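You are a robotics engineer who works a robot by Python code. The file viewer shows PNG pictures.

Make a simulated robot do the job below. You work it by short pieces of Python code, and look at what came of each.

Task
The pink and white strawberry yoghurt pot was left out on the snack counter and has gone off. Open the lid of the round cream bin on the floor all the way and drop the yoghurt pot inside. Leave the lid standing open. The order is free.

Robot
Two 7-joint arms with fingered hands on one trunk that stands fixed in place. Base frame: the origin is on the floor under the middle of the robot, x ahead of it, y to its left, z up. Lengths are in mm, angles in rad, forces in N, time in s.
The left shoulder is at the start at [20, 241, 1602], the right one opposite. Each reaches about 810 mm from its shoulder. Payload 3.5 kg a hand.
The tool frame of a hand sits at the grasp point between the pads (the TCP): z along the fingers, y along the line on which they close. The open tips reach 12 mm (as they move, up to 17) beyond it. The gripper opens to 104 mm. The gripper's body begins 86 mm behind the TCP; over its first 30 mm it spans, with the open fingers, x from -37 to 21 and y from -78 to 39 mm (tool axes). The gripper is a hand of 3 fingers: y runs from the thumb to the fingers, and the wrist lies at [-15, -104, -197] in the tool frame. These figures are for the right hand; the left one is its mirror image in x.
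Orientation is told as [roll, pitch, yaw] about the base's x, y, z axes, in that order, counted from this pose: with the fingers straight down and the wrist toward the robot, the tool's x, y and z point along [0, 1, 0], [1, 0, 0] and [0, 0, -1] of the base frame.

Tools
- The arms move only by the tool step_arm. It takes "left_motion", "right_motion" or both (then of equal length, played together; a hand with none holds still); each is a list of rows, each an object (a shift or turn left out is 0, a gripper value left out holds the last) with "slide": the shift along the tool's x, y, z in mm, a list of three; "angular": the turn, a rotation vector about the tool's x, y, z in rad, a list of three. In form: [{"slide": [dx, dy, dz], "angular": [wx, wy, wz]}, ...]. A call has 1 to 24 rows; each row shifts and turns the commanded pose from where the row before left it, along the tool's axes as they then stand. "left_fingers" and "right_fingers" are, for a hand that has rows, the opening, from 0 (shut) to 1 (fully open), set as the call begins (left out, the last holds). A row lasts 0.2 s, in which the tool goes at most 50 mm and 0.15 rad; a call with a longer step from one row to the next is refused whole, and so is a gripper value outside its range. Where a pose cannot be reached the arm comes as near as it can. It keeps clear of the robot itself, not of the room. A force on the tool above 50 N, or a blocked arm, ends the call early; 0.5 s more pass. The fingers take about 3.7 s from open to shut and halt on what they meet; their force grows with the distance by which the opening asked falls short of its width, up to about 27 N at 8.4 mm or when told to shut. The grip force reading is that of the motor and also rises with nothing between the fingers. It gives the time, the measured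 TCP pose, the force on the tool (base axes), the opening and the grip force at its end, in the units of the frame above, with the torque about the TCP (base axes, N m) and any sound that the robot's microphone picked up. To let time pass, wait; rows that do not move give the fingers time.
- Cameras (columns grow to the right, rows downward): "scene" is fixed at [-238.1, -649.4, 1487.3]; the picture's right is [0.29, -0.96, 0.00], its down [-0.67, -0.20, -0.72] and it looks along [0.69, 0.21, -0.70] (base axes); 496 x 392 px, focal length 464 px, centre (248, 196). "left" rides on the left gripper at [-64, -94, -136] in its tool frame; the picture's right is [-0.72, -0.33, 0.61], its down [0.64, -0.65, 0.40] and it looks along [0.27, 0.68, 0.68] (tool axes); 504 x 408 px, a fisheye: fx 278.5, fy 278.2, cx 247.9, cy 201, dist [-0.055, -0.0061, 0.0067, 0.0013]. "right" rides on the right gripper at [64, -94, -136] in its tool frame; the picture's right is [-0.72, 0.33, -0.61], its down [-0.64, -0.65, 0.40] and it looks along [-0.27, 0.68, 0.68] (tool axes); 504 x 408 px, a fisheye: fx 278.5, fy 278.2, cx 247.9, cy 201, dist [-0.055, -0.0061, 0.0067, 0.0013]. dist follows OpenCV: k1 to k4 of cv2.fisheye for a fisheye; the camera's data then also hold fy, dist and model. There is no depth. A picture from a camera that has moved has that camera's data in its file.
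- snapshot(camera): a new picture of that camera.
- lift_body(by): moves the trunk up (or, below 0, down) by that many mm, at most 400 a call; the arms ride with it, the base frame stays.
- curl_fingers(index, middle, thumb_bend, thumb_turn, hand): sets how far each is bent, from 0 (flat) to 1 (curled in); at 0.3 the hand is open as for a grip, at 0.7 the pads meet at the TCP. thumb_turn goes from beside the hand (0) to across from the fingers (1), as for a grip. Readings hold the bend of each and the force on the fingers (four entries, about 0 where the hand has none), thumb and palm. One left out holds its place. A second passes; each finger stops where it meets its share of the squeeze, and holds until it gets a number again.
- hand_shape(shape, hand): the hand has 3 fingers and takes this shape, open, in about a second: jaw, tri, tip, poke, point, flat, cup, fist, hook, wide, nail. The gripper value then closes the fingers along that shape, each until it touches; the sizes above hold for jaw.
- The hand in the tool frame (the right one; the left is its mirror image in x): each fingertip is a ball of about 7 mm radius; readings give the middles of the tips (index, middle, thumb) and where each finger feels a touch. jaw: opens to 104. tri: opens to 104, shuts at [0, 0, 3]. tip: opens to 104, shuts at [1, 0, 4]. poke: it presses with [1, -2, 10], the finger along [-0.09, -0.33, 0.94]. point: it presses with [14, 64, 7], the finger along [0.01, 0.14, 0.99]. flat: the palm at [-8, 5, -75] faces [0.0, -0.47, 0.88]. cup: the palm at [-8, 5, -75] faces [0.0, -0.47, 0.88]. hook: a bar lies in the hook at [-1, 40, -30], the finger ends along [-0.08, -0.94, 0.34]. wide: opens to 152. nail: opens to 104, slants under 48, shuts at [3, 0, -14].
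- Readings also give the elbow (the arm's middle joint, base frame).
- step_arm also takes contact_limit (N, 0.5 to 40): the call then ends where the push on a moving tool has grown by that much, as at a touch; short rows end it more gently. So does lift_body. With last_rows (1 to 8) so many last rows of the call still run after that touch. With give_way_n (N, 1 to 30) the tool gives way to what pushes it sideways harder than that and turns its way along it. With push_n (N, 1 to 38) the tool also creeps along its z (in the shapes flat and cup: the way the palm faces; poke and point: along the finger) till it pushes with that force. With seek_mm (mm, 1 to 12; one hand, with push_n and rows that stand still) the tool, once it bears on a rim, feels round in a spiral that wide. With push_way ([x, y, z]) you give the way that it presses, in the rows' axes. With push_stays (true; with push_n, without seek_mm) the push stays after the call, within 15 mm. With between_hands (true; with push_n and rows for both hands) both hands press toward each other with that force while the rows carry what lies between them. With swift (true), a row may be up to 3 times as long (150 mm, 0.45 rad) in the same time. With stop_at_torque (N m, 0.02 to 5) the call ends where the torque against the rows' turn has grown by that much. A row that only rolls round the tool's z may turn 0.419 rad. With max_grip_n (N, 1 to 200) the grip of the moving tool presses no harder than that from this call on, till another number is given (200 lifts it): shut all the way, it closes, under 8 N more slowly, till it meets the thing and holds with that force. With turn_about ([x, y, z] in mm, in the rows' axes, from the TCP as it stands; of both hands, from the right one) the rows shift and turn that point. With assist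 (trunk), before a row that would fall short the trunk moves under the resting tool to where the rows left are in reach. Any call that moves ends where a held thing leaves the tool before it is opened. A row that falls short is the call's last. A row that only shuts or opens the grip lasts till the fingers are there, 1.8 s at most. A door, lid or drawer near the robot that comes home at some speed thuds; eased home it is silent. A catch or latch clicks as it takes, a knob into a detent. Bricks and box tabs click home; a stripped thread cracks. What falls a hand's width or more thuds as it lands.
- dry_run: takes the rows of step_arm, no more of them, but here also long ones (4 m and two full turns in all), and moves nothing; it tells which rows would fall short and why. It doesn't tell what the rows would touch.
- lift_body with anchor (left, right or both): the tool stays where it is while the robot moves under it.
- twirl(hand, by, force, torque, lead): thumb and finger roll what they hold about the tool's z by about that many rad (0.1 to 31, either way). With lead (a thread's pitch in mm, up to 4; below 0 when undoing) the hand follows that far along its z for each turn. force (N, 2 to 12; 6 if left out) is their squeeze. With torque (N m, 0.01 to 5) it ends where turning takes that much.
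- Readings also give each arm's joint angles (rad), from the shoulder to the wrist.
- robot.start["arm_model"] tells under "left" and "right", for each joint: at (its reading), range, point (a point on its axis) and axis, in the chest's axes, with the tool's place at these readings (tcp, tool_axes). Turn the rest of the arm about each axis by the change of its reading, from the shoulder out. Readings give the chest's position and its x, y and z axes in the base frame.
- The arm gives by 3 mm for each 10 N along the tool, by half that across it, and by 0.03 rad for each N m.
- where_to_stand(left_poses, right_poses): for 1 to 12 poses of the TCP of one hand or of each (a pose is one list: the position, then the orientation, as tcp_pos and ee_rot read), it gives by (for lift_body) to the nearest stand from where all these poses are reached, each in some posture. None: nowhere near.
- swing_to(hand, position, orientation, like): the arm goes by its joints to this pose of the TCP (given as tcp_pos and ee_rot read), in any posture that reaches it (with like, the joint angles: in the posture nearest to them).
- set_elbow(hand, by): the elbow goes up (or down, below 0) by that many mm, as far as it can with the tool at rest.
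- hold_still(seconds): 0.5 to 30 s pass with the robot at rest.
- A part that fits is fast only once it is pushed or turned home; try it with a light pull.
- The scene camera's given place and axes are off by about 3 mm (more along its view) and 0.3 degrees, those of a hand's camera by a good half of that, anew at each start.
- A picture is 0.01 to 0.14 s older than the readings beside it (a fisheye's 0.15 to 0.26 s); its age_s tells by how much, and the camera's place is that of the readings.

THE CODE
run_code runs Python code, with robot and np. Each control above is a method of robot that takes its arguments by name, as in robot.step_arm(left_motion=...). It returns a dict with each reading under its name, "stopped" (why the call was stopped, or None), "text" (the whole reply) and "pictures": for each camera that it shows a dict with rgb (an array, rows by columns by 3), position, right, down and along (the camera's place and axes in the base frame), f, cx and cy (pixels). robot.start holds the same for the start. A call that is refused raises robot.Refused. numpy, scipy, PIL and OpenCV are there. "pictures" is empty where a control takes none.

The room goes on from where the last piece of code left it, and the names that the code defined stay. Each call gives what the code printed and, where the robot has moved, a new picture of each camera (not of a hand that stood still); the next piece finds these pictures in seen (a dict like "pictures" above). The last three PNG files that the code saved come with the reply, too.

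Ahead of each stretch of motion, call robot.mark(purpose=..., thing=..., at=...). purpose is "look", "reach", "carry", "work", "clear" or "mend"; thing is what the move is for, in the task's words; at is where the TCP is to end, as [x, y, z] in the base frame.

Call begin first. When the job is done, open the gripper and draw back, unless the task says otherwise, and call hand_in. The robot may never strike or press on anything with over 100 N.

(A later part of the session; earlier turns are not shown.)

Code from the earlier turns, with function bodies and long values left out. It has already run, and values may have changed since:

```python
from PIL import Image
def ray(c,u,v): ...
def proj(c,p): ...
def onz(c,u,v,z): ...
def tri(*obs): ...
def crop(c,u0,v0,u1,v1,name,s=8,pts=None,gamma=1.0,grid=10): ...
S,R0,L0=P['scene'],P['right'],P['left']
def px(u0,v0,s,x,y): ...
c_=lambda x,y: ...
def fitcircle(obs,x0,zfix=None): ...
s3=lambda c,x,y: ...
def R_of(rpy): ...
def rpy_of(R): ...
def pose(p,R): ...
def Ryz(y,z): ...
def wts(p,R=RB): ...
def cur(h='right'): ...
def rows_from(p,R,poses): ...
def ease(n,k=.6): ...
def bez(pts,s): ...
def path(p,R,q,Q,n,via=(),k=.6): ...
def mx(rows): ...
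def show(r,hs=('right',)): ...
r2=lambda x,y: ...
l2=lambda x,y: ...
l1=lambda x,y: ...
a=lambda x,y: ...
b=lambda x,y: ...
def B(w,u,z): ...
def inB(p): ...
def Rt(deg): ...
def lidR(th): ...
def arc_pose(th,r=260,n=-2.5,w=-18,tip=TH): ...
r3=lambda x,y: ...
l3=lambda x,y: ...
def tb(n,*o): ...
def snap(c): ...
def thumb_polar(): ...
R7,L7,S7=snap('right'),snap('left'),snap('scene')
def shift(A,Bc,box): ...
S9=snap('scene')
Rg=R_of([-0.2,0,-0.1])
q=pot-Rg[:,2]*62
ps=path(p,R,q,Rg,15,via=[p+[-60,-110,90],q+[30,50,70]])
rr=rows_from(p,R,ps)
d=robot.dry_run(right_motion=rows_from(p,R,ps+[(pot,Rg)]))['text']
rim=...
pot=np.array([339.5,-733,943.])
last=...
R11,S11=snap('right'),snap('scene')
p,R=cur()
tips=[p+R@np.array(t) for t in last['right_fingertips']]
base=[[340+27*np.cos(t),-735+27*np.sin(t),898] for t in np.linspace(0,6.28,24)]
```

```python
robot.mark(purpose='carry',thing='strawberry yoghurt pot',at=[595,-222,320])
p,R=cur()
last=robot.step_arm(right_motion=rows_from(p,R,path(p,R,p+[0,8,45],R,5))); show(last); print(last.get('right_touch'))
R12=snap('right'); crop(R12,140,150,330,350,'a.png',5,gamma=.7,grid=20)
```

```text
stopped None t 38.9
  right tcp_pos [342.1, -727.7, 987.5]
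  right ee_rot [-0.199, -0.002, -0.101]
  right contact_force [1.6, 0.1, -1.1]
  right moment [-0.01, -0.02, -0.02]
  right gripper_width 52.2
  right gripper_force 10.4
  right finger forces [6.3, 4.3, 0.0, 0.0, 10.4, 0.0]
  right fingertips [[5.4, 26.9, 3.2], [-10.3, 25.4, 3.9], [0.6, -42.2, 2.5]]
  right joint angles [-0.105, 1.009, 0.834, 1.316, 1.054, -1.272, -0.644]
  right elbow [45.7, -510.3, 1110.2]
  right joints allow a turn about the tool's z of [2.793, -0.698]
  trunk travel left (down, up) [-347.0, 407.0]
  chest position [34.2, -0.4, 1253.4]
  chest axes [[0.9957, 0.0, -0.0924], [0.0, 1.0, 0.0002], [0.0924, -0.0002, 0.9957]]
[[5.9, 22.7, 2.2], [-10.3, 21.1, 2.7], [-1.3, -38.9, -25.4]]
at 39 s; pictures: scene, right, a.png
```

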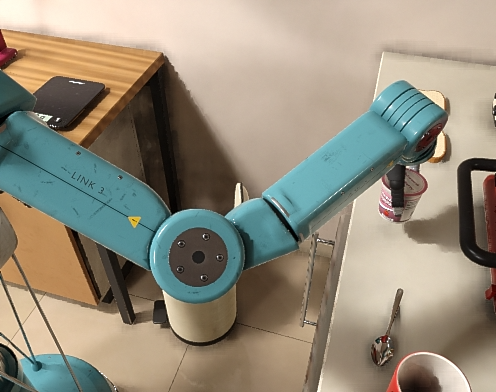

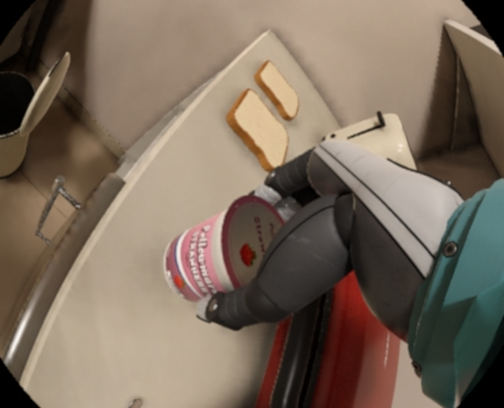

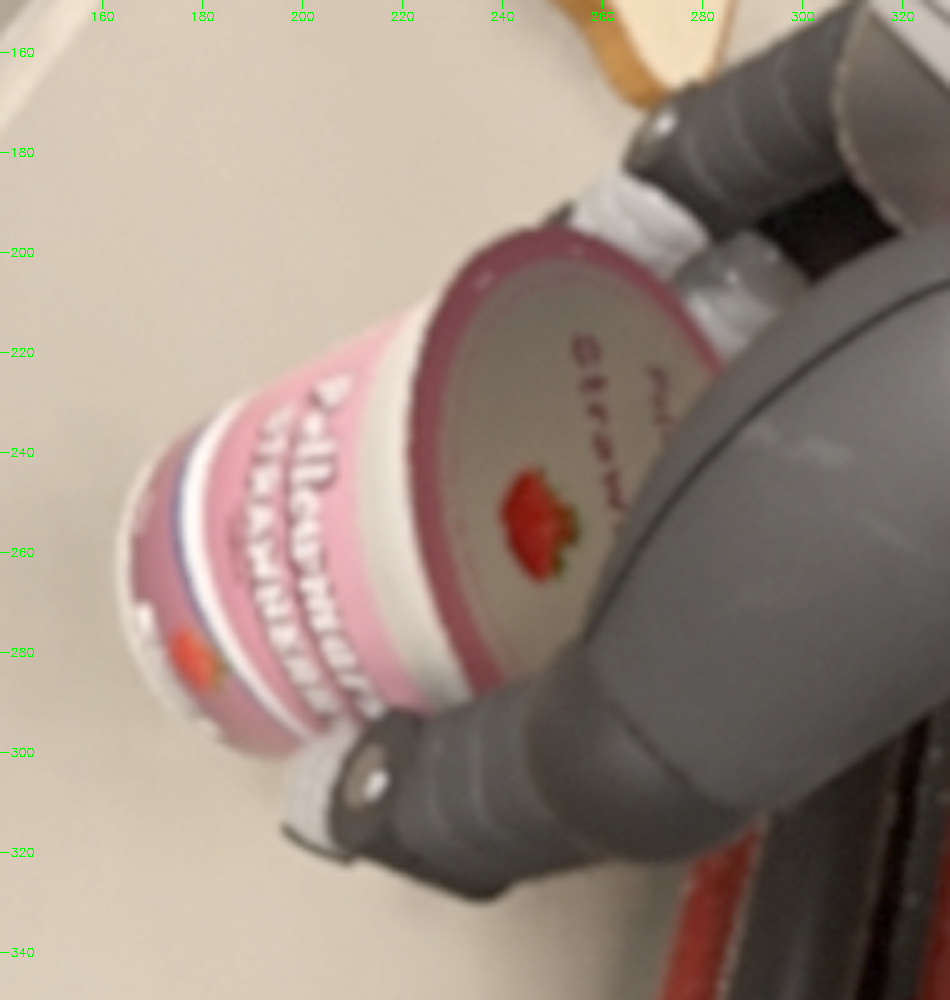

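```python
p,R=cur()
Rd=R_of([-0.1,-0.05,0.15])
q=np.array([596,-220,770.])
ps=path(p,R,q,Rd,19,via=[p+[30,170,40],q+[-10,-40,170]])
for a_,b_ in ps: print(a_.round(),end=' ')
rr=rows_from(p,R,ps); print(mx(rr))
d=robot.dry_run(right_motion=rr)['text'];print(d)
if d.startswith('every row') and mx(rr)[0]<50:
    last=robot.step_arm(right_motion=rr); show(last); print(last.get('right_touch'))
```

```text
[ 345. -714.  990.] [ 350. -695.  993.] [ 357. -671.  996.] [ 367. -642.  997.] [ 381. -608.  996.] [ 398. -571.  993.] [ 418. -530.  987.] [ 441. -488.  978.] [ 465. -446.  965.] [ 488. -405.  949.] [ 512. -366.  931.] [ 533. -331.  910.] [ 551. -300.  888.] [ 567. -275.  865.] [ 579. -255.  842.] [ 587. -240.  820.] [ 592. -230.  800.] [ 595. -224.  783.] [ 596. -220.  770.] (np.float64(50.21952945898858), np.float64(0.018891533904248227))
every row is in reach
right fingertips at the last pose, as now bent (base frame): [[622.0, -210.0, 769.0], [623.0, -227.0, 770.0], [555.0, -226.0, 767.0]]
at 39 s; pictures: scene
```

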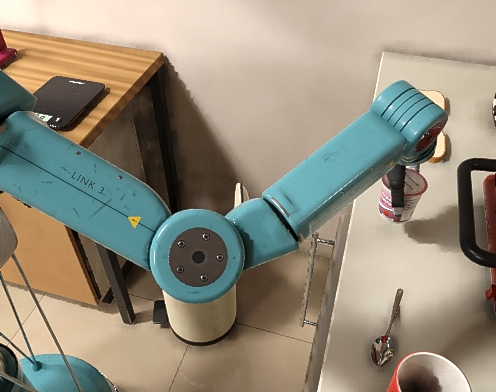

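```python
ps=path(p,R,q,Rd,22,via=[p+[30,170,40],q+[-10,-40,170]],k=.7)
rr=rows_from(p,R,ps); print(mx(rr))
last=robot.step_arm(right_motion=rr); show(last); print(last.get('right_touch'))
if not last['stopped'] and last['right_gripper_width']>45 and np.linalg.norm(cur()[0]-q)<10:
    last=robot.lift_body(by=-290); show(last,('right','left'))
```

```text
(np.float64(45.19721652419897), np.float64(0.016917443528060544))
stopped None t 43.6
  right tcp_pos [594.4, -219.7, 772.7]
  right ee_rot [-0.101, -0.047, 0.146]
  right contact_force [0.0, 0.5, -2.3]
  right moment [-0.01, 0.01, 0.01]
  right gripper_width 54.3
  right gripper_force 9.7
  right finger forces [6.6, 4.3, 0.0, 0.1, 10.4, 0.0]
  right fingertips [[5.4, 26.9, 3.2], [-11.9, 25.8, 4.7], [0.6, -42.2, 2.5]]
  right joint angles [0.578, 0.246, -0.454, 1.162, 0.175, -0.859, 0.211]
  right elbow [216.0, -300.6, 1001.8]
  right joints allow a turn about the tool's z of [1.396, -1.047]
  trunk travel left (down, up) [-347.0, 407.0]
  chest position [34.2, -0.2, 1253.4]
  chest axes [[0.9957, 0.0, -0.0924], [0.0, 1.0, 0.0], [0.0924, 0.0, 0.9957]]
[[6.5, 23.4, 3.0], [-9.1, 21.1, 3.1], [0.8, -38.3, -26.6]]
stopped None t 47.7
  right tcp_pos [596.4, -219.8, 483.9]
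  right ee_rot [-0.099, -0.047, 0.148]
  right contact_force [-0.5, 0.4, -1.3]
  right moment [0.0, -0.02, -0.01]
  right gripper_width 51.2
  right gripper_force 10.4
  right finger forces [6.1, 4.3, 0.1, 0.0, 10.0, 0.0]
  right fingertips [[5.4, 26.9, 3.2], [-12.2, 24.9, 4.6], [0.6, -42.2, 2.5]]
  right joint angles [0.492, 0.255, -0.281, 1.702, 0.059, -1.038, 0.171]
  right elbow [214.4, -309.2, 663.9]
  left tcp_pos [286.0, 70.6, 453.2]
  left ee_rot [-0.002, 0.0, -0.398]
  left contact_force [0.9, -0.2, 0.4]
  left moment [0.0, 0.0, -0.01]
  left gripper_width 103.7
  left gripper_force 0.0
  left finger forces [0.1, 0.0, 0.0, 0.0, 0.0, 0.1]
  left fingertips [[-5.6, 58.2, 3.0], [10.7, 59.3, 4.1], [0.5, -58.6, 2.4]]
  left joint angles [-0.401, 0.101, -0.497, 2.15, -0.361, -0.742, 0.117]
  left elbow [-42.2, 257.4, 729.9]
  trunk travel left (down, up) [-57.0, 697.0]
  chest position [142.2, 0.3, 961.6]
  chest axes [[0.9182, 0.0, -0.3962], [0.0, 1.0, 0.0], [0.3962, 0.0, 0.9182]]
at 48 s; pictures: scene, right, left
```

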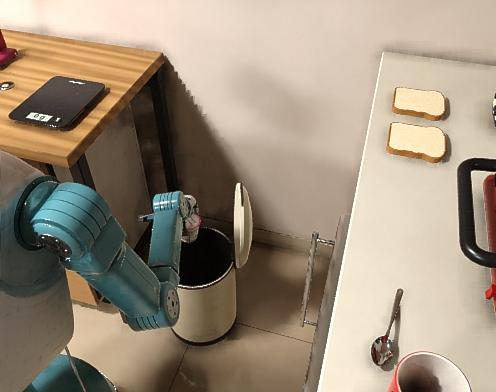

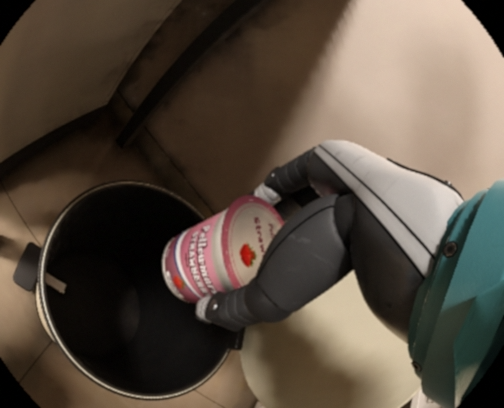

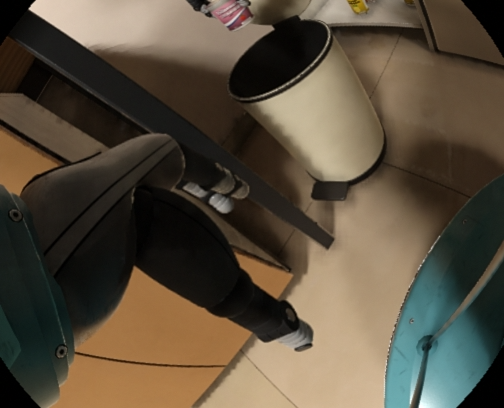

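```python
p,R=cur()
q=np.array([594,-222,316.]); Rd2=R_of([-0.1,-0.08,0.15])
rr=rows_from(p,R,path(p,R,q,Rd2,8))
d=robot.dry_run(right_motion=rr)['text'];print(d)
if d.startswith('every row'):
    last=robot.step_arm(right_motion=rr); show(last); print(inB(cur()[0]))
```

```text
every row is in reach
right fingertips at the last pose, as now bent (base frame): [[620.0, -211.0, 312.0], [621.0, -228.0, 313.0], [553.0, -227.0, 307.0]]
stopped None t 49.8
  right tcp_pos [594.1, -219.7, 311.5]
  right ee_rot [-0.103, -0.084, 0.148]
  right contact_force [-0.6, -0.5, -0.6]
  right moment [0.01, -0.01, -0.01]
  right gripper_width 51.2
  right gripper_force 10.2
  right finger forces [6.2, 4.3, 0.0, 0.0, 10.3, 0.0]
  right fingertips [[5.4, 26.9, 3.2], [-12.2, 24.9, 4.6], [0.6, -42.2, 2.5]]
  right joint angles [0.621, 0.122, -0.325, 0.859, -0.133, -0.323, 0.293]
  right elbow [250.7, -267.0, 664.4]
  right joints allow a turn about the tool's z of [0.349, -0.349]
  trunk travel left (down, up) [-57.0, 697.0]
  chest position [142.1, 0.2, 961.8]
  chest axes [[0.9183, 0.0, -0.396], [0.0, 1.0, 0.0001], [0.396, -0.0001, 0.9183]]
[ -0.091   7.854 311.5  ]
at 50 s; pictures: scene, right
```

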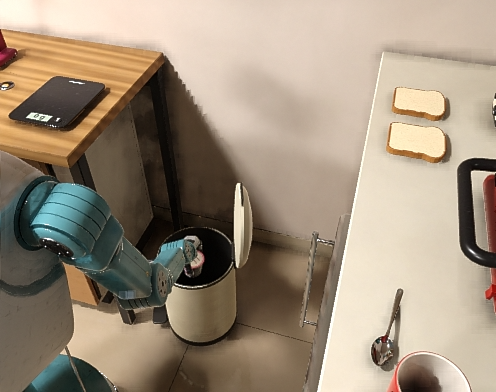

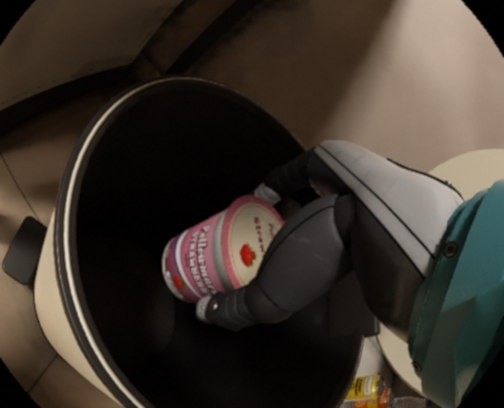

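```python
robot.mark(purpose='clear',thing='strawberry yoghurt pot',at=[540,-205,520])
last=robot.step_arm(right_motion=[{}],right_fingers=1.0); show(last)
R13=snap('right'); crop(R13,20,60,400,408,'a.png',3,gamma=.5,grid=40)
```

```text
stopped None t 51.1
  right tcp_pos [595.3, -219.5, 313.6]
  right ee_rot [-0.103, -0.084, 0.148]
  right contact_force [-0.3, 0.9, -0.9]
  right moment [0.0, 0.01, -0.02]
  right gripper_width 102.7
  right gripper_force 0.2
  right finger forces [0.1, 0.0, 0.0, 0.0, 0.0, 0.0]
  right fingertips [[6.1, 57.0, 3.1], [-10.9, 58.0, 3.6], [0.1, -60.0, 0.4]]
  right joint angles [0.627, 0.12, -0.325, 0.852, -0.133, -0.321, 0.293]
  right elbow [254.2, -269.1, 670.3]
  right joints allow a turn about the tool's z of [0.349, -0.349]
  trunk travel left (down, up) [-57.0, 697.0]
  chest position [142.0, 0.3, 961.8]
  chest axes [[0.9183, 0.0, -0.396], [0.0, 1.0, 0.0], [0.396, 0.0, 0.9183]]
  heard thud
at 51 s; pictures: scene, right, a.png
```

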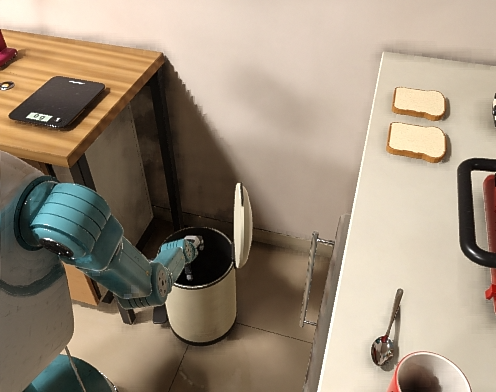

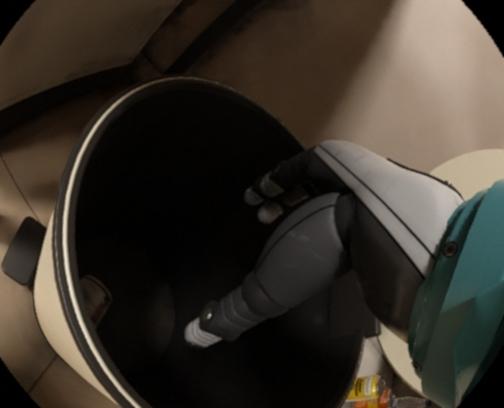

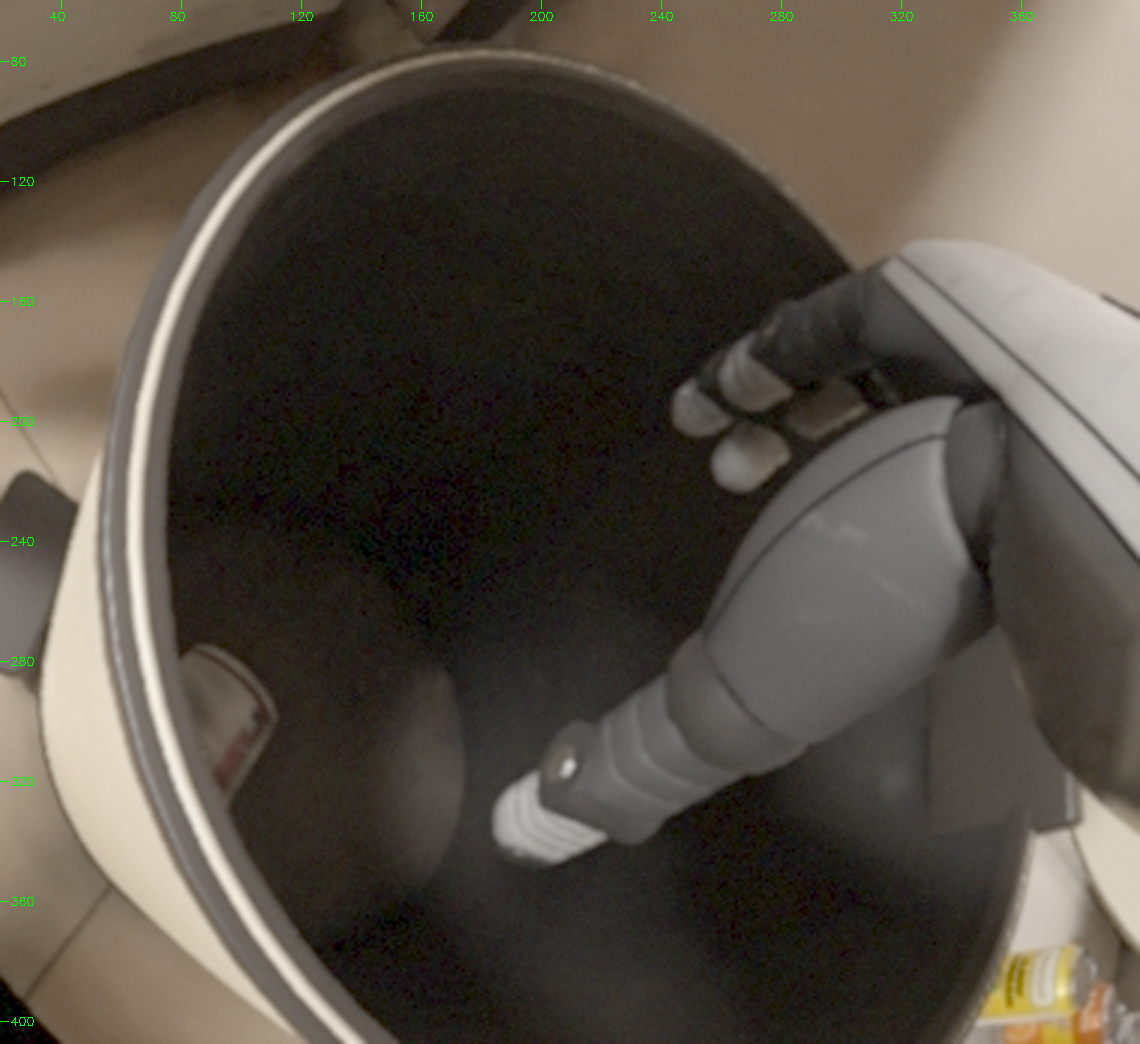

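```python
p,R=cur()
q=np.array([540,-205,520.])
rr=rows_from(p,R,path(p,R,q,R_of([-0.05,-0.25,0.15]),9,via=[p+[0,0,150]]))
d=robot.dry_run(right_motion=rr)['text'];print(d)
if d.startswith('every row'):
    last=robot.step_arm(right_motion=rr); show(last)
    S14,L14,R14=snap('scene'),snap('left'),snap('right')
    print('lid shift since it was pressed on its stop',shift(S7,S14,(240,235,258,272)),'since let go',shift(S9,S14,(228,178,258,225)))
    Image.fromarray(np.hstack([S['rgb'],S14['rgb']])).resize((1984,784),Image.LANCZOS).save('a.png')
    crop(S7,220,170,270,280,'b.png',8);crop(S14,220,170,270,280,'c.png',8)
```

```text
every row is in reach
right fingertips at the last pose, as now bent (base frame): [[593.0, -193.0, 531.0], [597.0, -210.0, 531.0], [482.0, -216.0, 505.0]]
stopped None t 53.3
  right tcp_pos [538.5, -205.4, 520.3]
  right ee_rot [-0.043, -0.248, 0.147]
  right contact_force [-0.1, -0.4, -0.8]
  right moment [0.02, 0.01, 0.02]
  right gripper_width 98.1
  right gripper_force 0.1
  right finger forces [0.0, 0.0, 0.0, 0.1, 0.0, 0.0]
  right fingertips [[5.6, 56.5, 3.6], [-10.5, 58.8, 4.2], [0.1, -60.0, 0.4]]
  right joint angles [0.206, 0.342, -0.278, 2.035, -0.03, -0.885, 0.326]
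  right elbow [131.8, -333.6, 667.9]
  right joints allow a turn about the tool's z of [0.524, -4.887]
  trunk travel left (down, up) [-57.0, 697.0]
  chest position [142.1, 0.3, 961.7]
  chest axes [[0.9182, 0.0, -0.396], [0.0, 1.0, 0.0], [0.396, 0.0, 0.9182]]
lid shift since it was pressed on its stop (array([ 0.21, -0.69], dtype=float32), 0.936) since let go (array([ 0.01, -0.03], dtype=float32), 0.991)
at 53 s; pictures: scene, right, a.png, b.png, c.png
```

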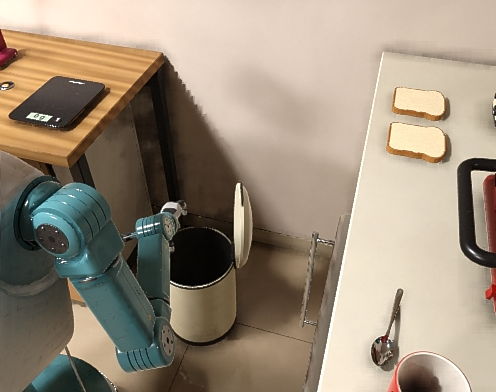

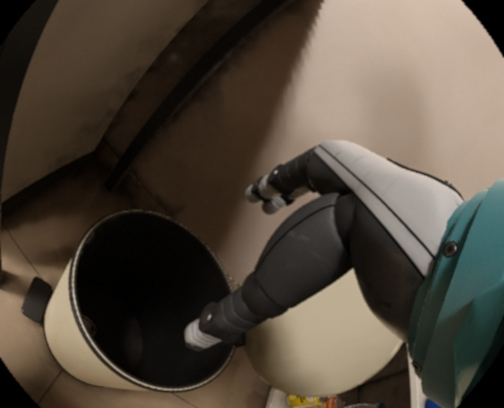

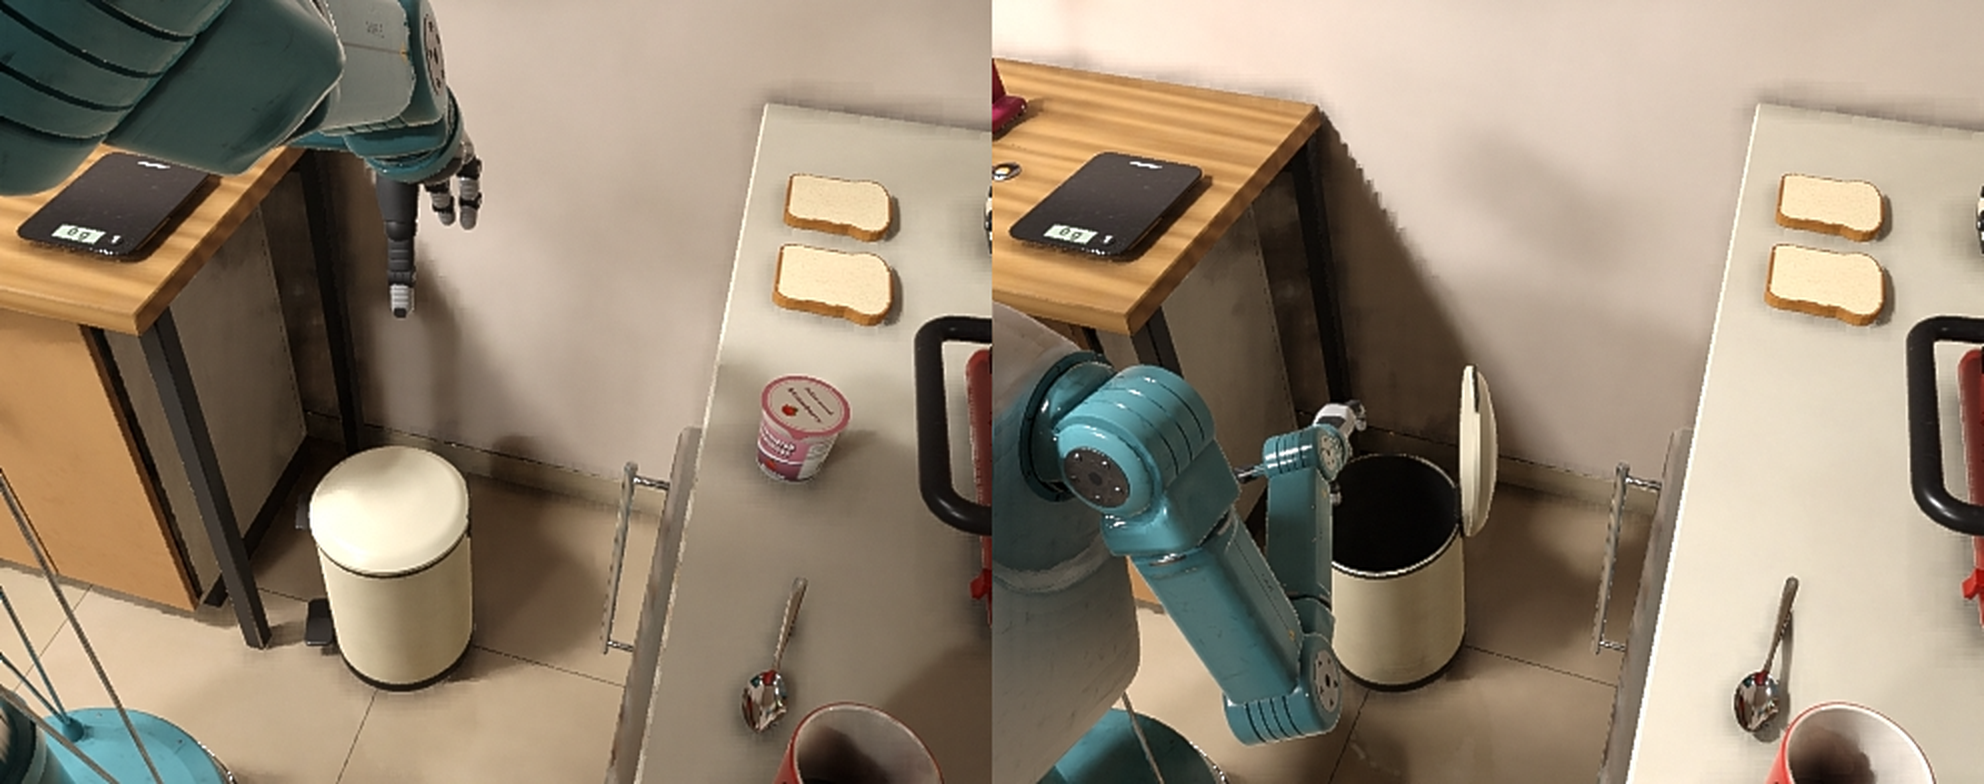

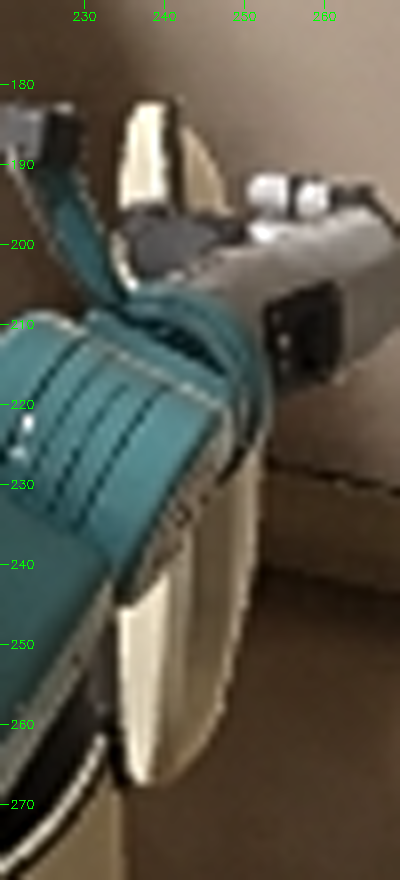

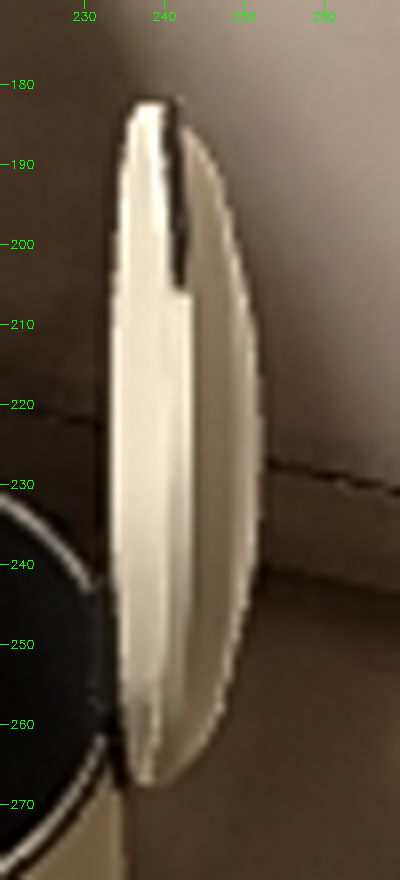

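Request:
hand_in()

```text
Handed in.
```

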